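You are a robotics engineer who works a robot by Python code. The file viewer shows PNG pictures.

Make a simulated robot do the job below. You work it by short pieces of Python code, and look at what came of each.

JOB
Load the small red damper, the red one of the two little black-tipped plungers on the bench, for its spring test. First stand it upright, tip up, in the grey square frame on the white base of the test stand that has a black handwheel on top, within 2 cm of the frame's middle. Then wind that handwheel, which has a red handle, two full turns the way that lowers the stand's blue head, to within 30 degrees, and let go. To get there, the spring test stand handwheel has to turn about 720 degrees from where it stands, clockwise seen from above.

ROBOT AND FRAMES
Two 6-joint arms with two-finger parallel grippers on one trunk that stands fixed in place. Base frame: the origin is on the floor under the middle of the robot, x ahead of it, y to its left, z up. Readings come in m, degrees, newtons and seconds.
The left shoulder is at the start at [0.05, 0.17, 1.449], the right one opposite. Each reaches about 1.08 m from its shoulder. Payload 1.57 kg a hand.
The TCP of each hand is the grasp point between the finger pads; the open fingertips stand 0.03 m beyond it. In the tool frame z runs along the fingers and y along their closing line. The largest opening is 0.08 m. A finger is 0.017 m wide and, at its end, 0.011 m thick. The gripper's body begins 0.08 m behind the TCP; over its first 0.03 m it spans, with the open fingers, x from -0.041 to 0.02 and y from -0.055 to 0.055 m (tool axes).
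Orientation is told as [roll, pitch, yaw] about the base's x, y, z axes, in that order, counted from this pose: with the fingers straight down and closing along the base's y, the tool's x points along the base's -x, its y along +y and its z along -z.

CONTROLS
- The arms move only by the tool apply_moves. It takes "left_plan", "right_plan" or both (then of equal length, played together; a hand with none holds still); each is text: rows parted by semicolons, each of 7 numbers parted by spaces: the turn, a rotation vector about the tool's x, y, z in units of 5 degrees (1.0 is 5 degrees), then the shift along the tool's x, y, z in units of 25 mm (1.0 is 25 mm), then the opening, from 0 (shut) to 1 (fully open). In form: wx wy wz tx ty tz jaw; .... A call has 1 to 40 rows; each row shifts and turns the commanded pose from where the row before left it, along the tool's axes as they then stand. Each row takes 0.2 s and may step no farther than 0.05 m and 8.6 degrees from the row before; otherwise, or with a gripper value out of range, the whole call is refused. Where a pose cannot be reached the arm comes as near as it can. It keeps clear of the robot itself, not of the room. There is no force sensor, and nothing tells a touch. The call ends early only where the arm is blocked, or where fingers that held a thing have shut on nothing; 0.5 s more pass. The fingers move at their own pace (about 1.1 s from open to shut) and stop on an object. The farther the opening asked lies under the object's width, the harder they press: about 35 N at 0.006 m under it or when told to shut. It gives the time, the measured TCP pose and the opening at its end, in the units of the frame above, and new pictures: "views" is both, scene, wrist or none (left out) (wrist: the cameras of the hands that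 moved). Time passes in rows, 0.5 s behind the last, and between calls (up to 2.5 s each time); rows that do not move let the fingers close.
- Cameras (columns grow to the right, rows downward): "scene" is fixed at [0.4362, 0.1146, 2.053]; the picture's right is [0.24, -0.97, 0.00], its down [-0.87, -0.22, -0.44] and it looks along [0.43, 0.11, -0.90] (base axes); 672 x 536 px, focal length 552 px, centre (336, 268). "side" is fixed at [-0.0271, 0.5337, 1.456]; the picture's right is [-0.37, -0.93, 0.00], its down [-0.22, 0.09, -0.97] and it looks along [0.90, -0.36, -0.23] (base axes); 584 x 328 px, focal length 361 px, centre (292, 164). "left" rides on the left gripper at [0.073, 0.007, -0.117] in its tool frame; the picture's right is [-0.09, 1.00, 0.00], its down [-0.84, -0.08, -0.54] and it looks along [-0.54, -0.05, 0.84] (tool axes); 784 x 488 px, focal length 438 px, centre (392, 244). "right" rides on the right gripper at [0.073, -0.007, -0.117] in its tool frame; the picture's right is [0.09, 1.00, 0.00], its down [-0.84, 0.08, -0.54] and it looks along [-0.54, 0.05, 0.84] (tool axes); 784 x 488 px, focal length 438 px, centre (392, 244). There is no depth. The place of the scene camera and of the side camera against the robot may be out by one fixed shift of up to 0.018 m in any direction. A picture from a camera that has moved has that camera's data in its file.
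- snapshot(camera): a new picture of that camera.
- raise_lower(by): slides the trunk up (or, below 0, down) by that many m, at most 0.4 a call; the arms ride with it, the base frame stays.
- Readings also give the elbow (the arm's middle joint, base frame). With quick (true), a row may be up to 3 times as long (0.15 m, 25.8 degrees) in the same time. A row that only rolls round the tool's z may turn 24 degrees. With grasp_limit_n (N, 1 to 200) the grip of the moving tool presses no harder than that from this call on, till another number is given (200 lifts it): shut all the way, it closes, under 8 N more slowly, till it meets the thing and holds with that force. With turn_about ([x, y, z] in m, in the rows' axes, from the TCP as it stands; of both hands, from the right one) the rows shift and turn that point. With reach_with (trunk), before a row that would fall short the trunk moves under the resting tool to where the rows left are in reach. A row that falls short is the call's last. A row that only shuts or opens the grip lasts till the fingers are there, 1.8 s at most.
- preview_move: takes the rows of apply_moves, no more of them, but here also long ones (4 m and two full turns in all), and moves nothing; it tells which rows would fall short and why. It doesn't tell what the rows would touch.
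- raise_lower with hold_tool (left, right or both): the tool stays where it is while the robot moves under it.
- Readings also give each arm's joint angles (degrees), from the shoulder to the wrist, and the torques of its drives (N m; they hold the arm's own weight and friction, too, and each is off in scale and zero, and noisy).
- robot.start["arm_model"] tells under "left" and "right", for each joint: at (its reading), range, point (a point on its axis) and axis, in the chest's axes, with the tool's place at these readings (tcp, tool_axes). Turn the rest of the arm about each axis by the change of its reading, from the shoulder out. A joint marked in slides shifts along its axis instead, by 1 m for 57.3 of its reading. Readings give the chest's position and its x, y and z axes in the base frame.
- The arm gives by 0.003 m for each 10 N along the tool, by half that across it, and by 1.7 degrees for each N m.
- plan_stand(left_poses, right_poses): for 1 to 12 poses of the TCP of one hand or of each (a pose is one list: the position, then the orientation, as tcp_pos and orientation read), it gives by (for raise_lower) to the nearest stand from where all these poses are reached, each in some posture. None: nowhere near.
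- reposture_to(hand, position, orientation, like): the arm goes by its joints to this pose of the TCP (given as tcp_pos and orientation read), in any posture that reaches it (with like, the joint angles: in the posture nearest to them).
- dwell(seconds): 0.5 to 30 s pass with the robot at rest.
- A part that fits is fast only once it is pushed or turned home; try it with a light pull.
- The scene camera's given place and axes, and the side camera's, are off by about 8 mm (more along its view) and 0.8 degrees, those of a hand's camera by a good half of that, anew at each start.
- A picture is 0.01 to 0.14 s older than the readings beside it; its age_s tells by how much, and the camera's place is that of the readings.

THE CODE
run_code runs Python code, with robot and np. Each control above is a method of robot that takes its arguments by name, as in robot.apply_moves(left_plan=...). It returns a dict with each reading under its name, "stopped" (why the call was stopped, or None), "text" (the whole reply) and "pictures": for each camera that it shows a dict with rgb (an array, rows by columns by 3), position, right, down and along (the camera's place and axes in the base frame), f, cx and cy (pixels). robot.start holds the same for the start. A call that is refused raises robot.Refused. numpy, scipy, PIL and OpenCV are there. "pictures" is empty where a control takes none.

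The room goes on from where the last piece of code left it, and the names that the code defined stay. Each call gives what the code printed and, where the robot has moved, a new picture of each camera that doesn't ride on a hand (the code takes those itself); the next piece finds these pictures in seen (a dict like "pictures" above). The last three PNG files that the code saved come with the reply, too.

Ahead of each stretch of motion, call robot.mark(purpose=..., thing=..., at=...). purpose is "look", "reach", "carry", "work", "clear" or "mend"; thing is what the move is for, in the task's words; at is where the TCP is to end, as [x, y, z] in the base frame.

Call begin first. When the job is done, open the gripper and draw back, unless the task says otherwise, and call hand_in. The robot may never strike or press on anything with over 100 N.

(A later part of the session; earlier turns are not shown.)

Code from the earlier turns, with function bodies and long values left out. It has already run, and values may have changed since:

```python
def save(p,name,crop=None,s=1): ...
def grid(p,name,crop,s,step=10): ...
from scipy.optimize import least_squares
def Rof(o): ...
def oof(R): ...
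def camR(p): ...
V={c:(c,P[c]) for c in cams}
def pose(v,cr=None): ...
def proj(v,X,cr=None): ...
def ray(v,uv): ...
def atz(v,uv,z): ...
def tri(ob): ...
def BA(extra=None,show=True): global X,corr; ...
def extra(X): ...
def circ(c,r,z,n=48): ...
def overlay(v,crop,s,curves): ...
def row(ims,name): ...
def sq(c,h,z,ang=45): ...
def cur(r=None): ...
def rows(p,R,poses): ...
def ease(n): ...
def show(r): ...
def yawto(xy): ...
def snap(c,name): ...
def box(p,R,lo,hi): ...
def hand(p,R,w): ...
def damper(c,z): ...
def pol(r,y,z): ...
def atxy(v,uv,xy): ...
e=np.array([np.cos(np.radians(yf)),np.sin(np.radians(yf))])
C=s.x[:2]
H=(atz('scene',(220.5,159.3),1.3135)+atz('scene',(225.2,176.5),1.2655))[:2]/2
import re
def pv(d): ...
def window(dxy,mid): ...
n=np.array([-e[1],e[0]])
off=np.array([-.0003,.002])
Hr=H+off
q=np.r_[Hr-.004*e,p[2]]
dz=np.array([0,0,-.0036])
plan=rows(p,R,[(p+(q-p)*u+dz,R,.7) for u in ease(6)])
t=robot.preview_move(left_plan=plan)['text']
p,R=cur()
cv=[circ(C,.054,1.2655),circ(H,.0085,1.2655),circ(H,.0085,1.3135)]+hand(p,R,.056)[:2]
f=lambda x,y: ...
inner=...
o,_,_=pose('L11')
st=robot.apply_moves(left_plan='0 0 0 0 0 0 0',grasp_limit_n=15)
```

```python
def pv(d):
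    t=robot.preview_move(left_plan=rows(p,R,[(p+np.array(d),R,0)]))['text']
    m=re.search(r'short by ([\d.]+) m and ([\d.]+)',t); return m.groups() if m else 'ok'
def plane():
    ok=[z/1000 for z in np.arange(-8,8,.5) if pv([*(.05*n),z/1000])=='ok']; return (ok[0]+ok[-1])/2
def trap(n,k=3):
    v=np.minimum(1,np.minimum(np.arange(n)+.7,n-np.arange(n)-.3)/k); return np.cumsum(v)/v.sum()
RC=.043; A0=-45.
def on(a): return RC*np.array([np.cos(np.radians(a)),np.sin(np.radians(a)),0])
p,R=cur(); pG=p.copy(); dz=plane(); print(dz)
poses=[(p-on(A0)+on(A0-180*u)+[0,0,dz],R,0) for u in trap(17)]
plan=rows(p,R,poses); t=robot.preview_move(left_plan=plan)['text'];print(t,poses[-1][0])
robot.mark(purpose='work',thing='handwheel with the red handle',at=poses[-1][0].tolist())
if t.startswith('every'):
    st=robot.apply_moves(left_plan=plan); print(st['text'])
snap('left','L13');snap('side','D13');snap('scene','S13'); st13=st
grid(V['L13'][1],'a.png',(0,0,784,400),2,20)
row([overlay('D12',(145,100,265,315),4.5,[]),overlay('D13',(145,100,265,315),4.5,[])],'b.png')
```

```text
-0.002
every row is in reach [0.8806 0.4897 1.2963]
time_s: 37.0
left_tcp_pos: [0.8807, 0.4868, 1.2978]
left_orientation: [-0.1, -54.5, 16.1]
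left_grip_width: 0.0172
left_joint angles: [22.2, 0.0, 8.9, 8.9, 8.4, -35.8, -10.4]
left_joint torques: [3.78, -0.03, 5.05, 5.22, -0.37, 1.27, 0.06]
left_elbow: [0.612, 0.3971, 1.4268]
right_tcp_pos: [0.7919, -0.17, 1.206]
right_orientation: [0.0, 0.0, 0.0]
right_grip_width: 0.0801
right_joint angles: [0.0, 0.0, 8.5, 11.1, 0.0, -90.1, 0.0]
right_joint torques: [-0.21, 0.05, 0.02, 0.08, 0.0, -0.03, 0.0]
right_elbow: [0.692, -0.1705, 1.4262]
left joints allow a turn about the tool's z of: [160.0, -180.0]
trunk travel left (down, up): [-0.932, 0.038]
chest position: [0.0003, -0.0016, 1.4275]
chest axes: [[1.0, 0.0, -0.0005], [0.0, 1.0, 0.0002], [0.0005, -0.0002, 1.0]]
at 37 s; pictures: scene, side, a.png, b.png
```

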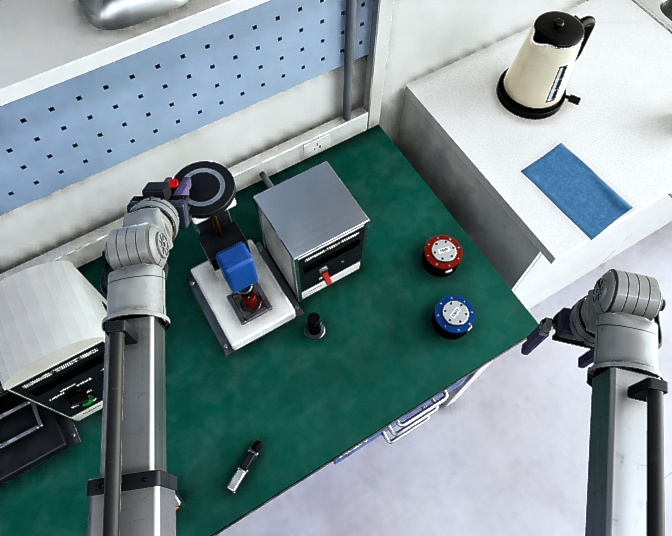

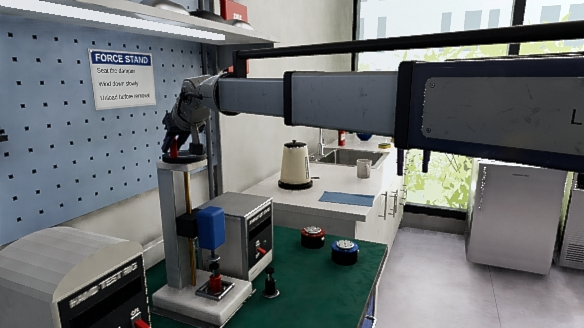

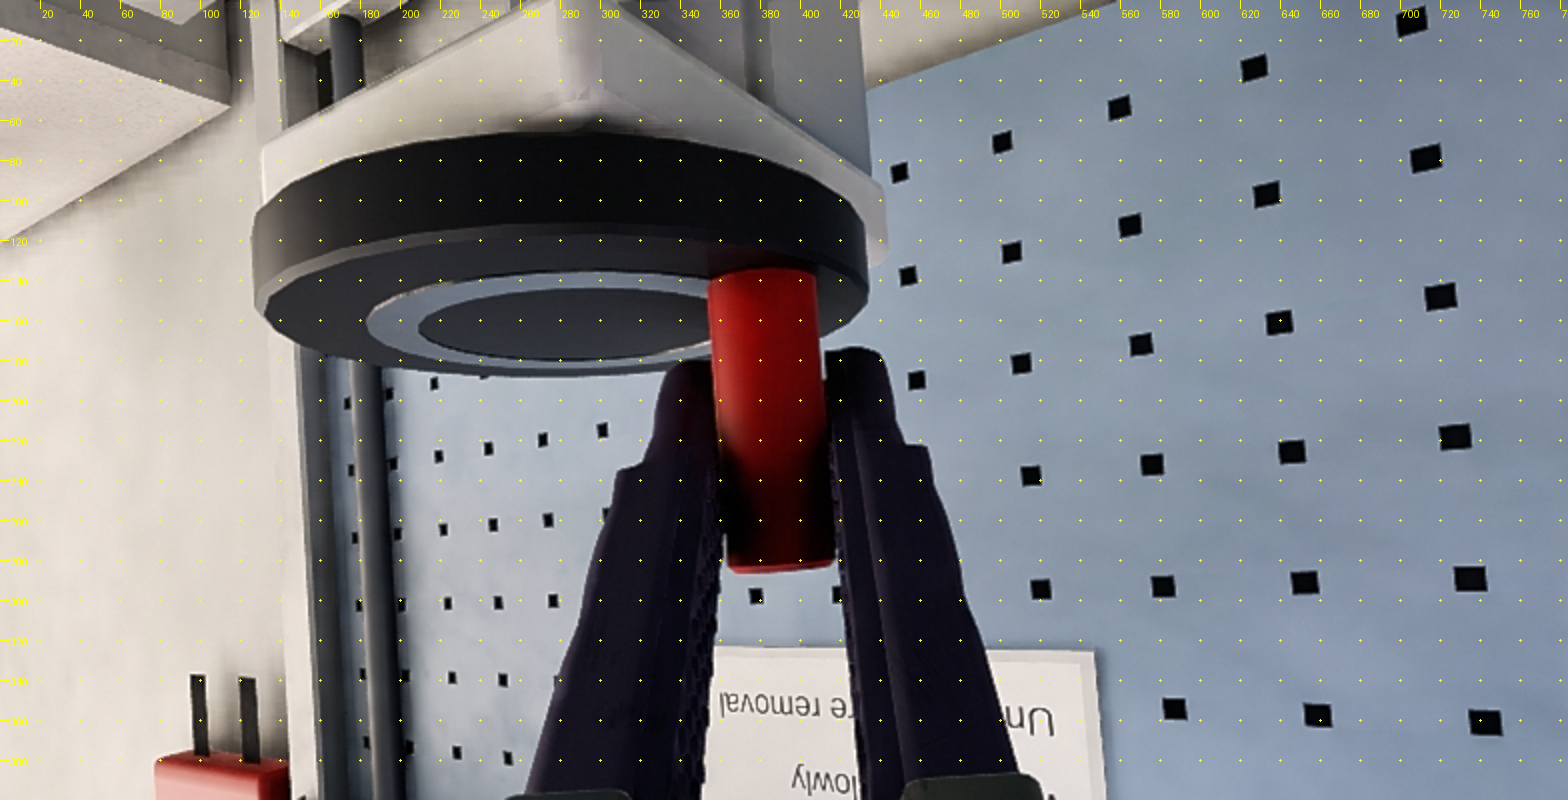

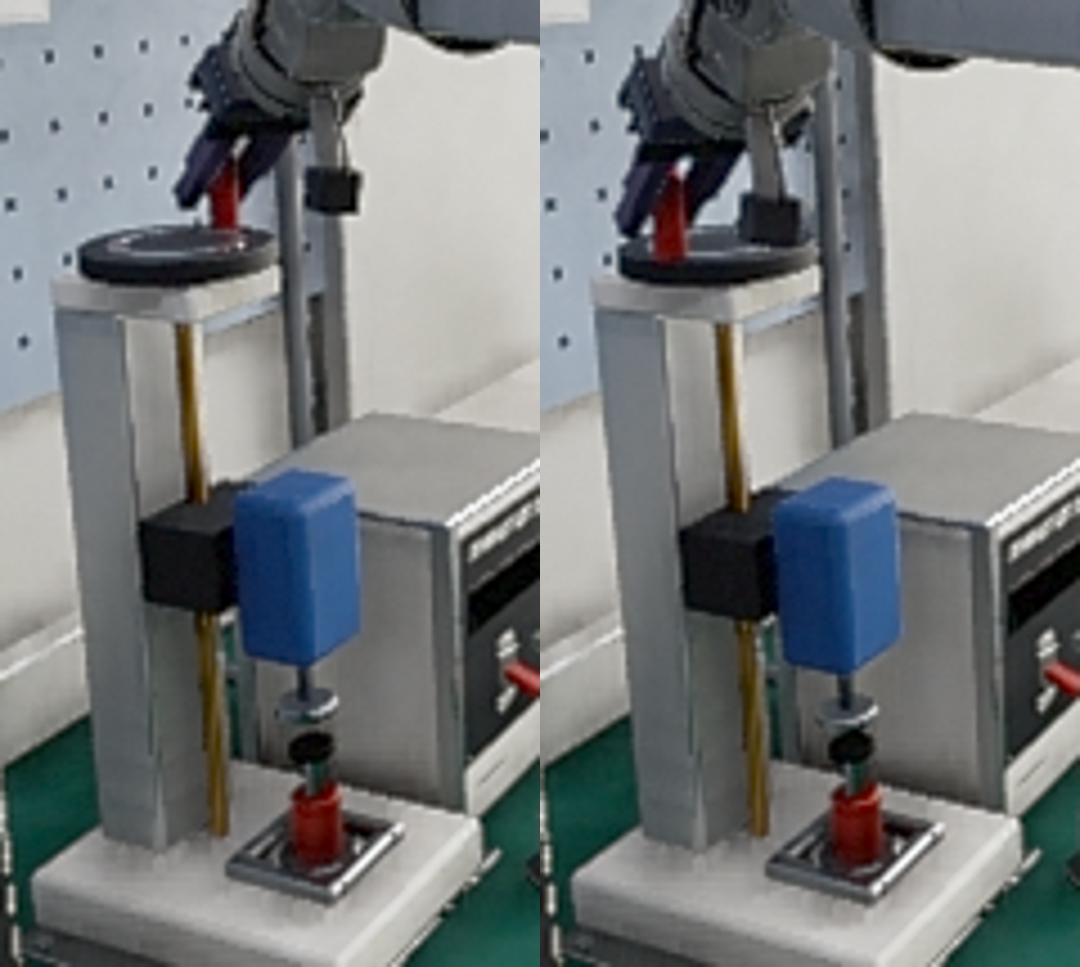

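```python
Rprev=R.copy(); p,R=cur(); R=Rprev
dz=plane(); print(dz)
cmd=pG-on(A0)+on(A0-180); ps=np.r_[(p[:2]+cmd[:2])/2,p[2]]
cen=pG-on(A0); cen[2]=p[2]+dz
poses=[(cen+on(A0-180-542*u),R,0) for u in trap(40)]
plan=rows(ps,R,poses); t=robot.preview_move(left_plan=plan)['text'];print(t,poses[-1][0])
robot.mark(purpose='work',thing='handwheel with the red handle',at=poses[-1][0].tolist())
if t.startswith('every'):
    st=robot.apply_moves(left_plan=plan); print(st['text'])
snap('left','L14');snap('side','D14');snap('scene','S14'); st14=st
grid(V['L14'][1],'a.png',(0,0,784,400),2,20)
row([overlay(k,(145,100,265,315),4.3,[]) for k in('D12','D13','D14')],'b.png')
```

```text
-0.0005
every row is in reach [0.9403 0.4279 1.2973]
time_s: 45.5
left_tcp_pos: [0.9438, 0.4344, 1.2981]
left_orientation: [0.1, -54.4, 16.1]
left_grip_width: 0.018
left_joint angles: [16.4, 0.0, 10.1, 10.1, 0.2, -35.5, -0.4]
left_joint torques: [-1.14, 0.0, -3.97, -3.93, 0.22, 0.74, -0.06]
left_elbow: [0.6732, 0.3538, 1.4275]
right_tcp_pos: [0.7943, -0.169, 1.206]
right_orientation: [0.0, 0.0, 0.0]
right_grip_width: 0.0801
right_joint angles: [0.0, 0.0, 8.6, 11.1, 0.0, -90.1, 0.0]
right_joint torques: [0.14, 0.03, -0.04, -0.12, 0.01, -0.03, -0.02]
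right_elbow: [0.692, -0.1705, 1.4262]
left joints allow a turn about the tool's z of: [170.0, -170.0]
trunk travel left (down, up): [-0.932, 0.038]
chest position: [0.0019, 0.0017, 1.4268]
chest axes: [[1.0, 0.0, -0.0015], [0.0, 1.0, -0.0007], [0.0015, 0.0007, 1.0]]
at 46 s; pictures: scene, side, a.png, b.png
```

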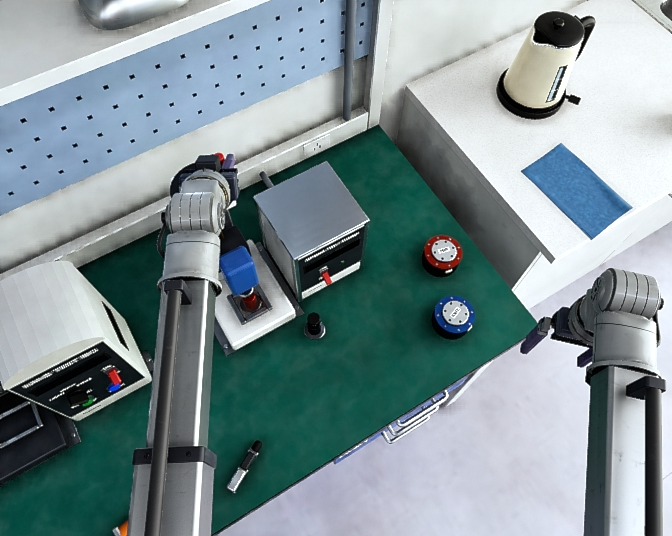

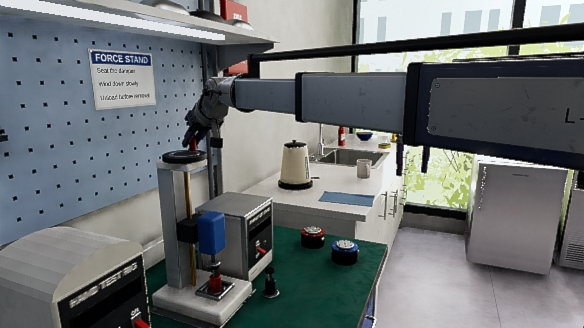

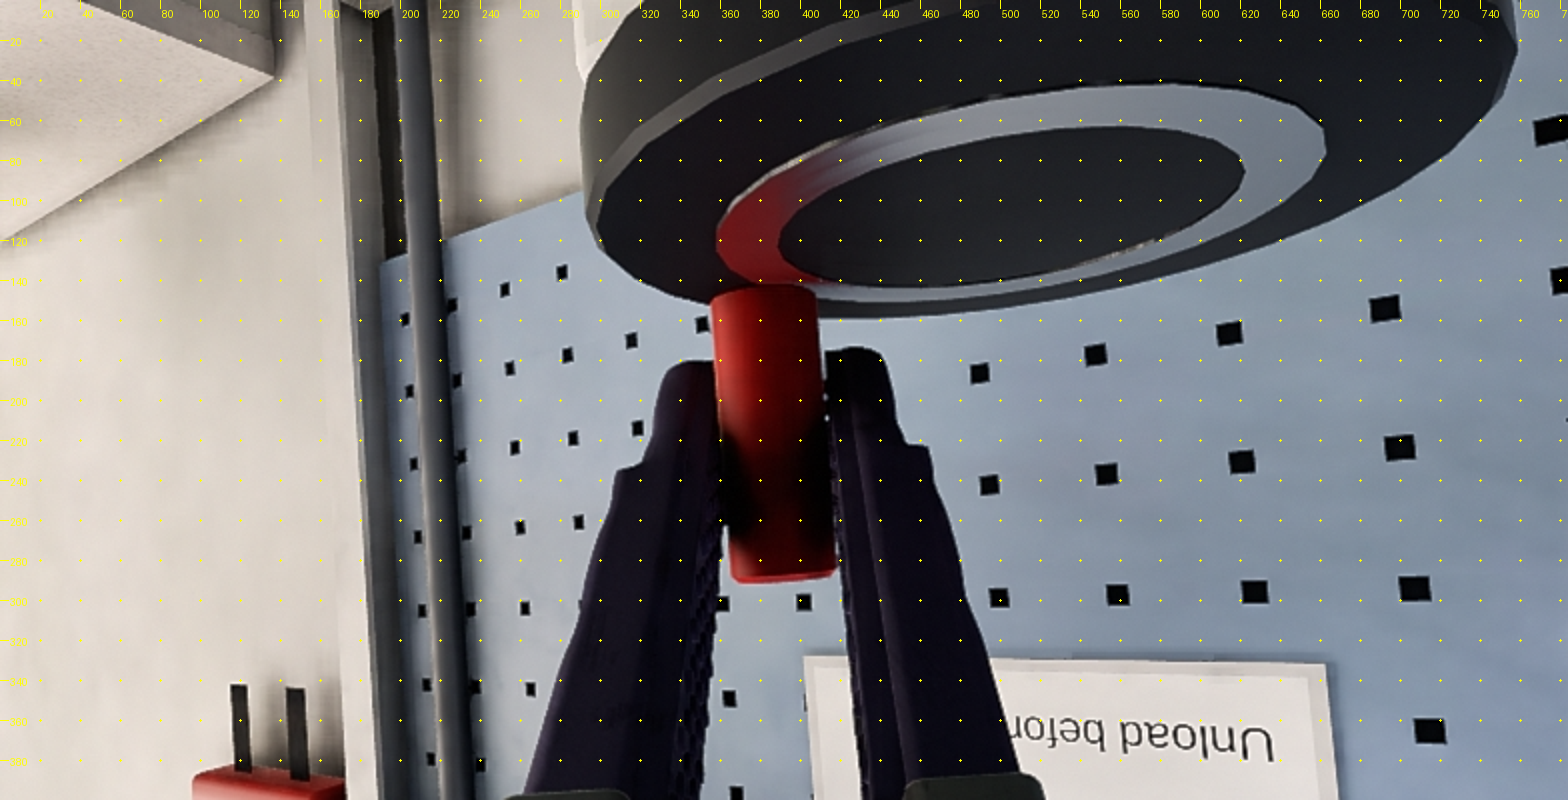

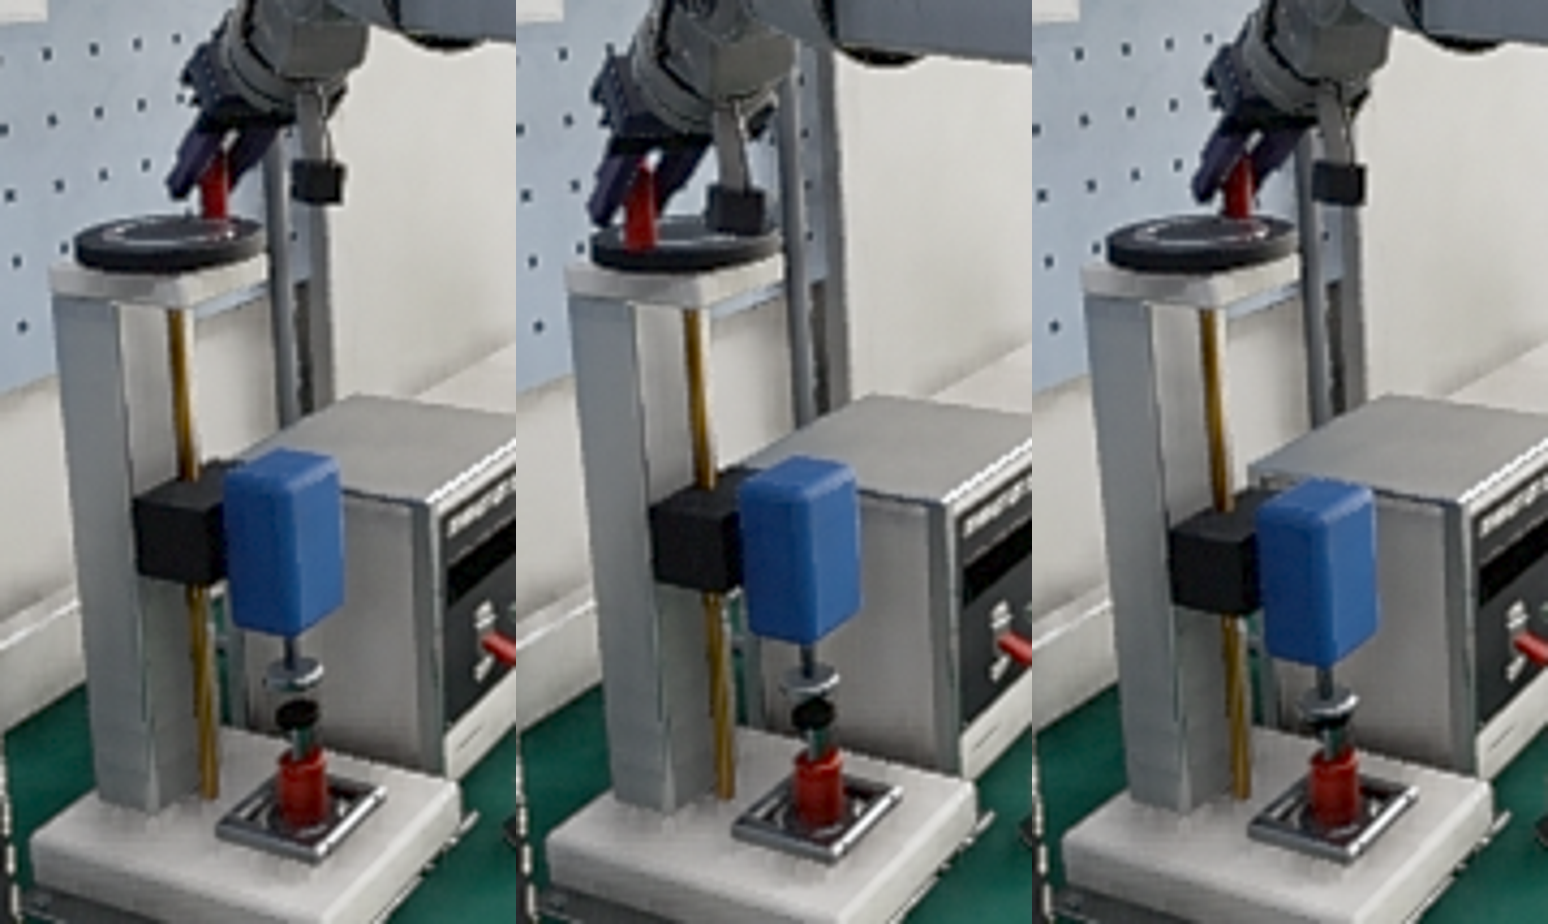

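```python
p,_=cur(); dz=plane(); d=np.r_[-.2*e,0]
robot.mark(purpose='clear',thing='handwheel with the red handle',at=(p+d).tolist())
plan='0 0 0 0 0 0 0.6;'+rows(p,R,[(p+d*u+[0,0,dz],R,1) for u in ease(11)]); t=robot.preview_move(left_plan=plan)['text'];print(dz,t)
if t.startswith('every'):
    st=robot.apply_moves(left_plan=plan); print(st['text'])
snap('left','L15');snap('side','D15');snap('scene','S15')
def hang(k):
    im=np.asarray(V[k][1]['rgb']).astype(float)[140:200,190:250]; m=(im[...,0]>130)&(im[...,0]>2.2*im[...,1]); y,x=np.nonzero(m)
    h=atz('scene',(x.mean()+190.5,y.mean()+140.5),1.2895)[:2]-C; return np.degrees(np.arctan2(h[1],h[0])),np.linalg.norm(h)
print(hang('scene'),hang('S15'))
row([overlay(k,(160,140,340,370),4,[]) for k in('S1','S15')],'a.png')
row([overlay(k,(145,120,290,315),5,[]) for k in('D1','D15')],'b.png')
```

```text
-0.0005 every row is in reach
time_s: 49.2
left_tcp_pos: [0.75, 0.3751, 1.2986]
left_orientation: [0.2, -54.5, 16.2]
left_grip_width: 0.0799
left_joint angles: [16.4, 0.0, 4.3, 4.3, 0.2, -35.5, -0.3]
left_joint torques: [-0.04, 0.02, 0.27, 0.39, 0.0, 0.71, 0.01]
left_elbow: [0.482, 0.2989, 1.4259]
right_tcp_pos: [0.794, -0.1688, 1.2067]
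right_orientation: [0.0, 0.0, 0.0]
right_grip_width: 0.0801
right_joint angles: [0.0, 0.0, 8.6, 11.1, 0.0, -90.1, 0.0]
right_joint torques: [-0.02, 0.02, -0.04, -0.05, 0.04, -0.02, -0.01]
right_elbow: [0.692, -0.1705, 1.4262]
left joints allow a turn about the tool's z of: [170.0, -170.0]
trunk travel left (down, up): [-0.932, 0.038]
chest position: [-0.0, 0.0001, 1.4265]
chest axes: [[1.0, 0.0, -0.0007], [0.0, 1.0, -0.0002], [0.0007, 0.0002, 1.0]]
(np.float64(-44.03015109958339), np.float64(0.044594691261735146)) (np.float64(-34.15632713799604), np.float64(0.04471183926000715))
at 49 s; pictures: scene, side, a.png, b.png
```

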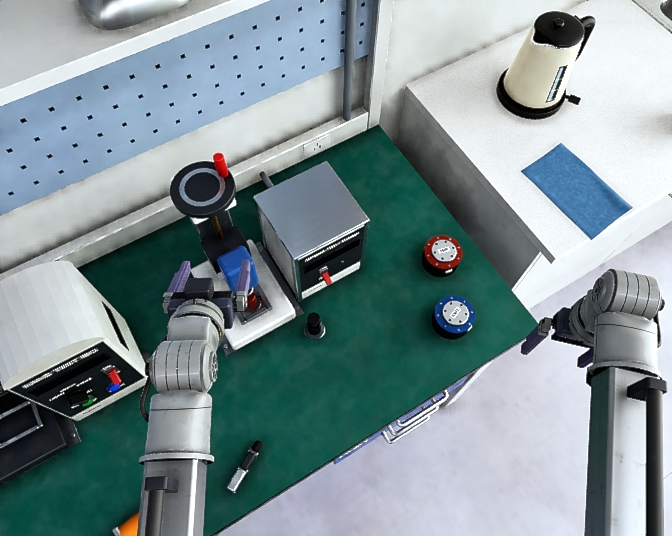

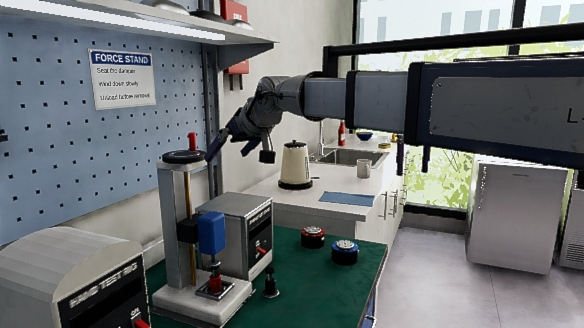

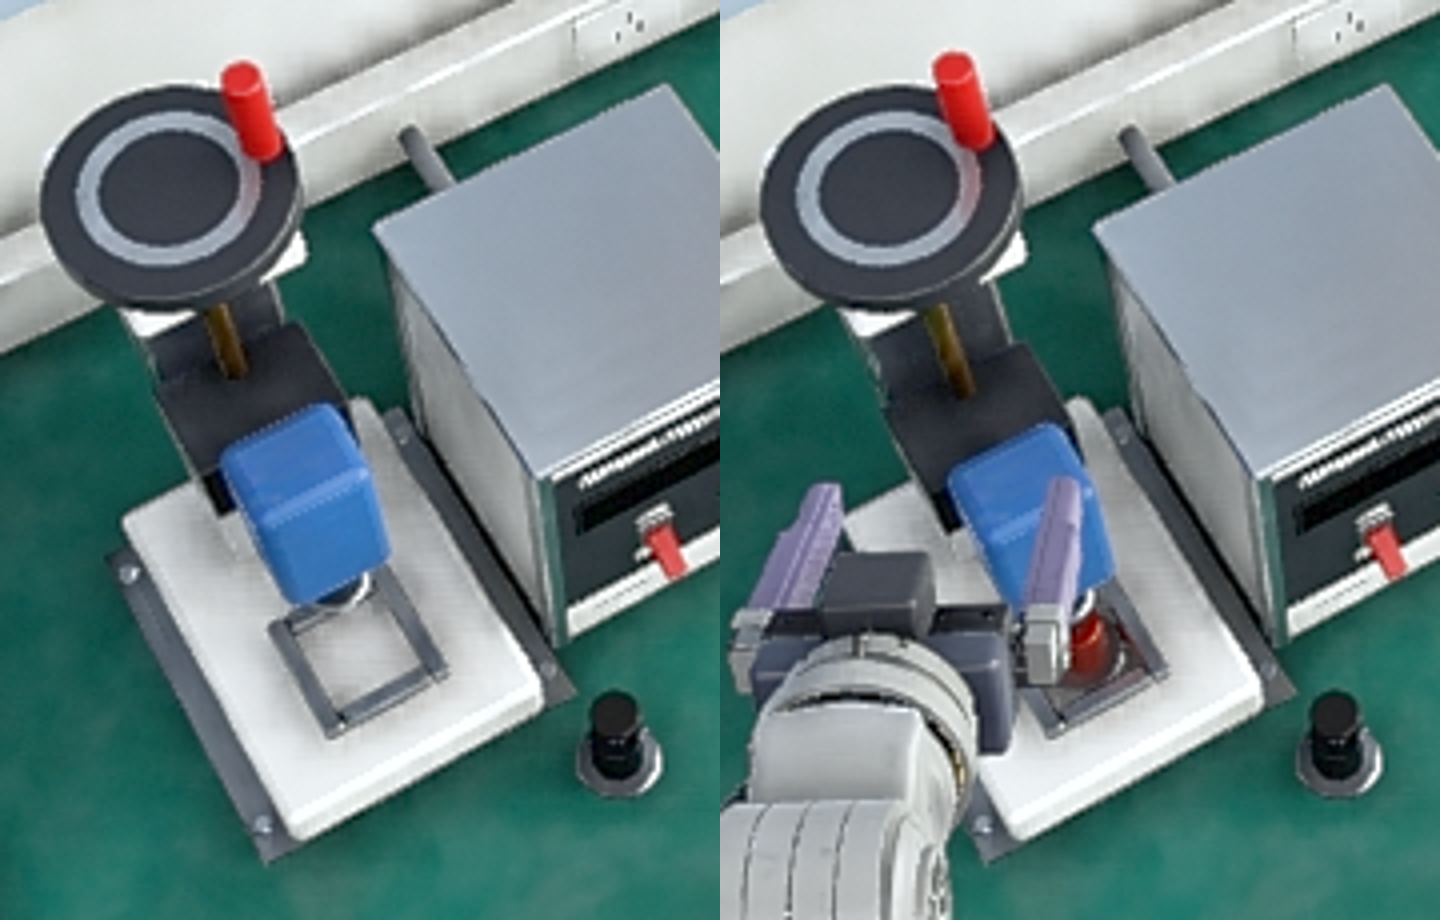

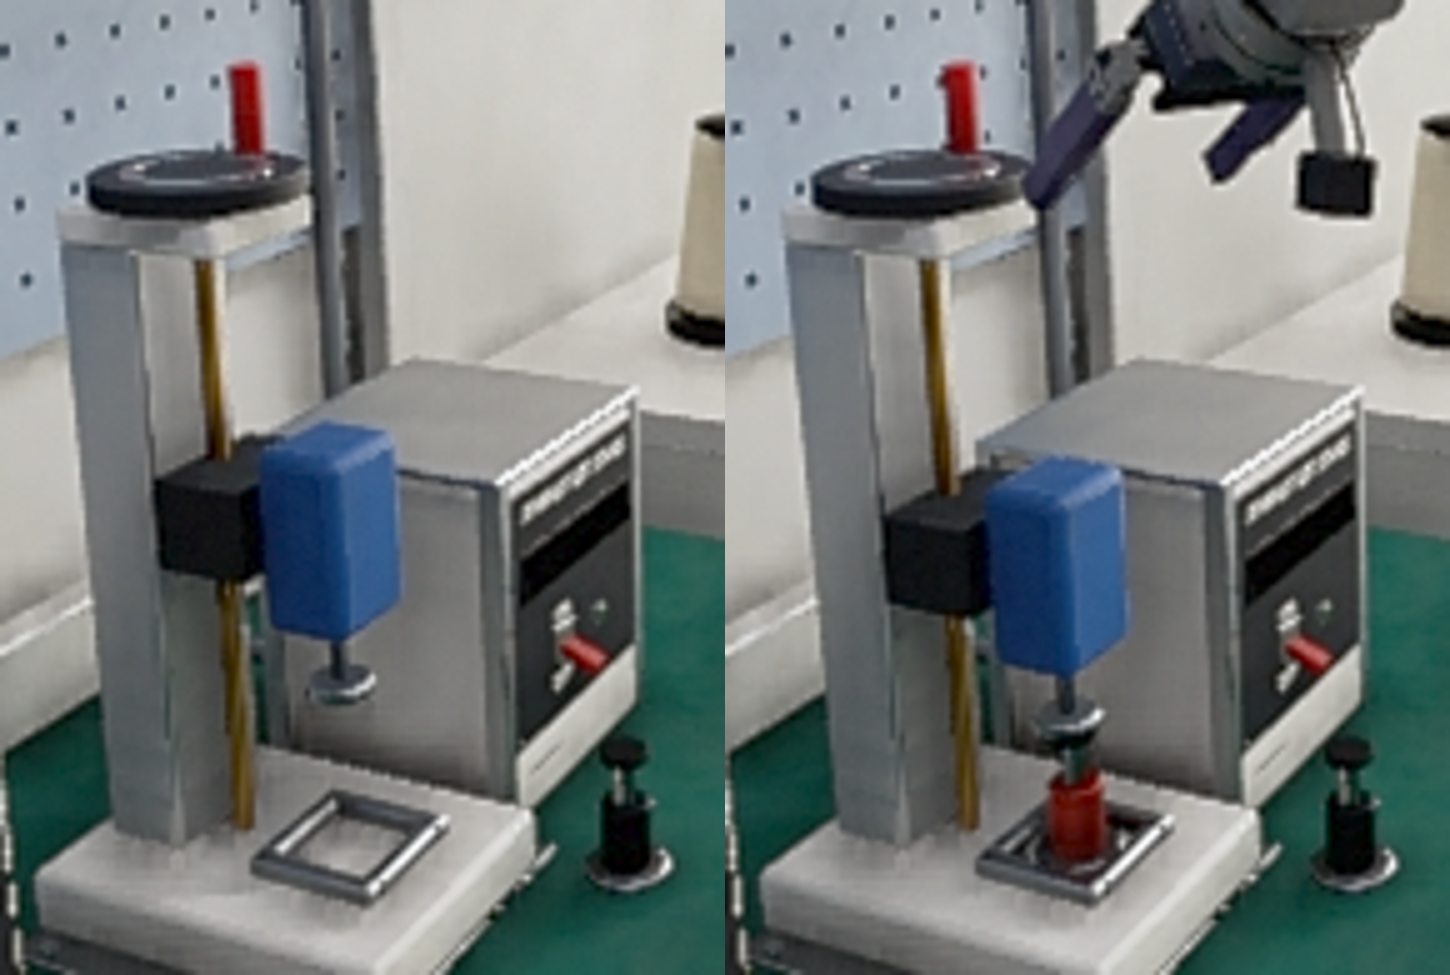

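Request:
hand_in()

```text
Handed in.
```

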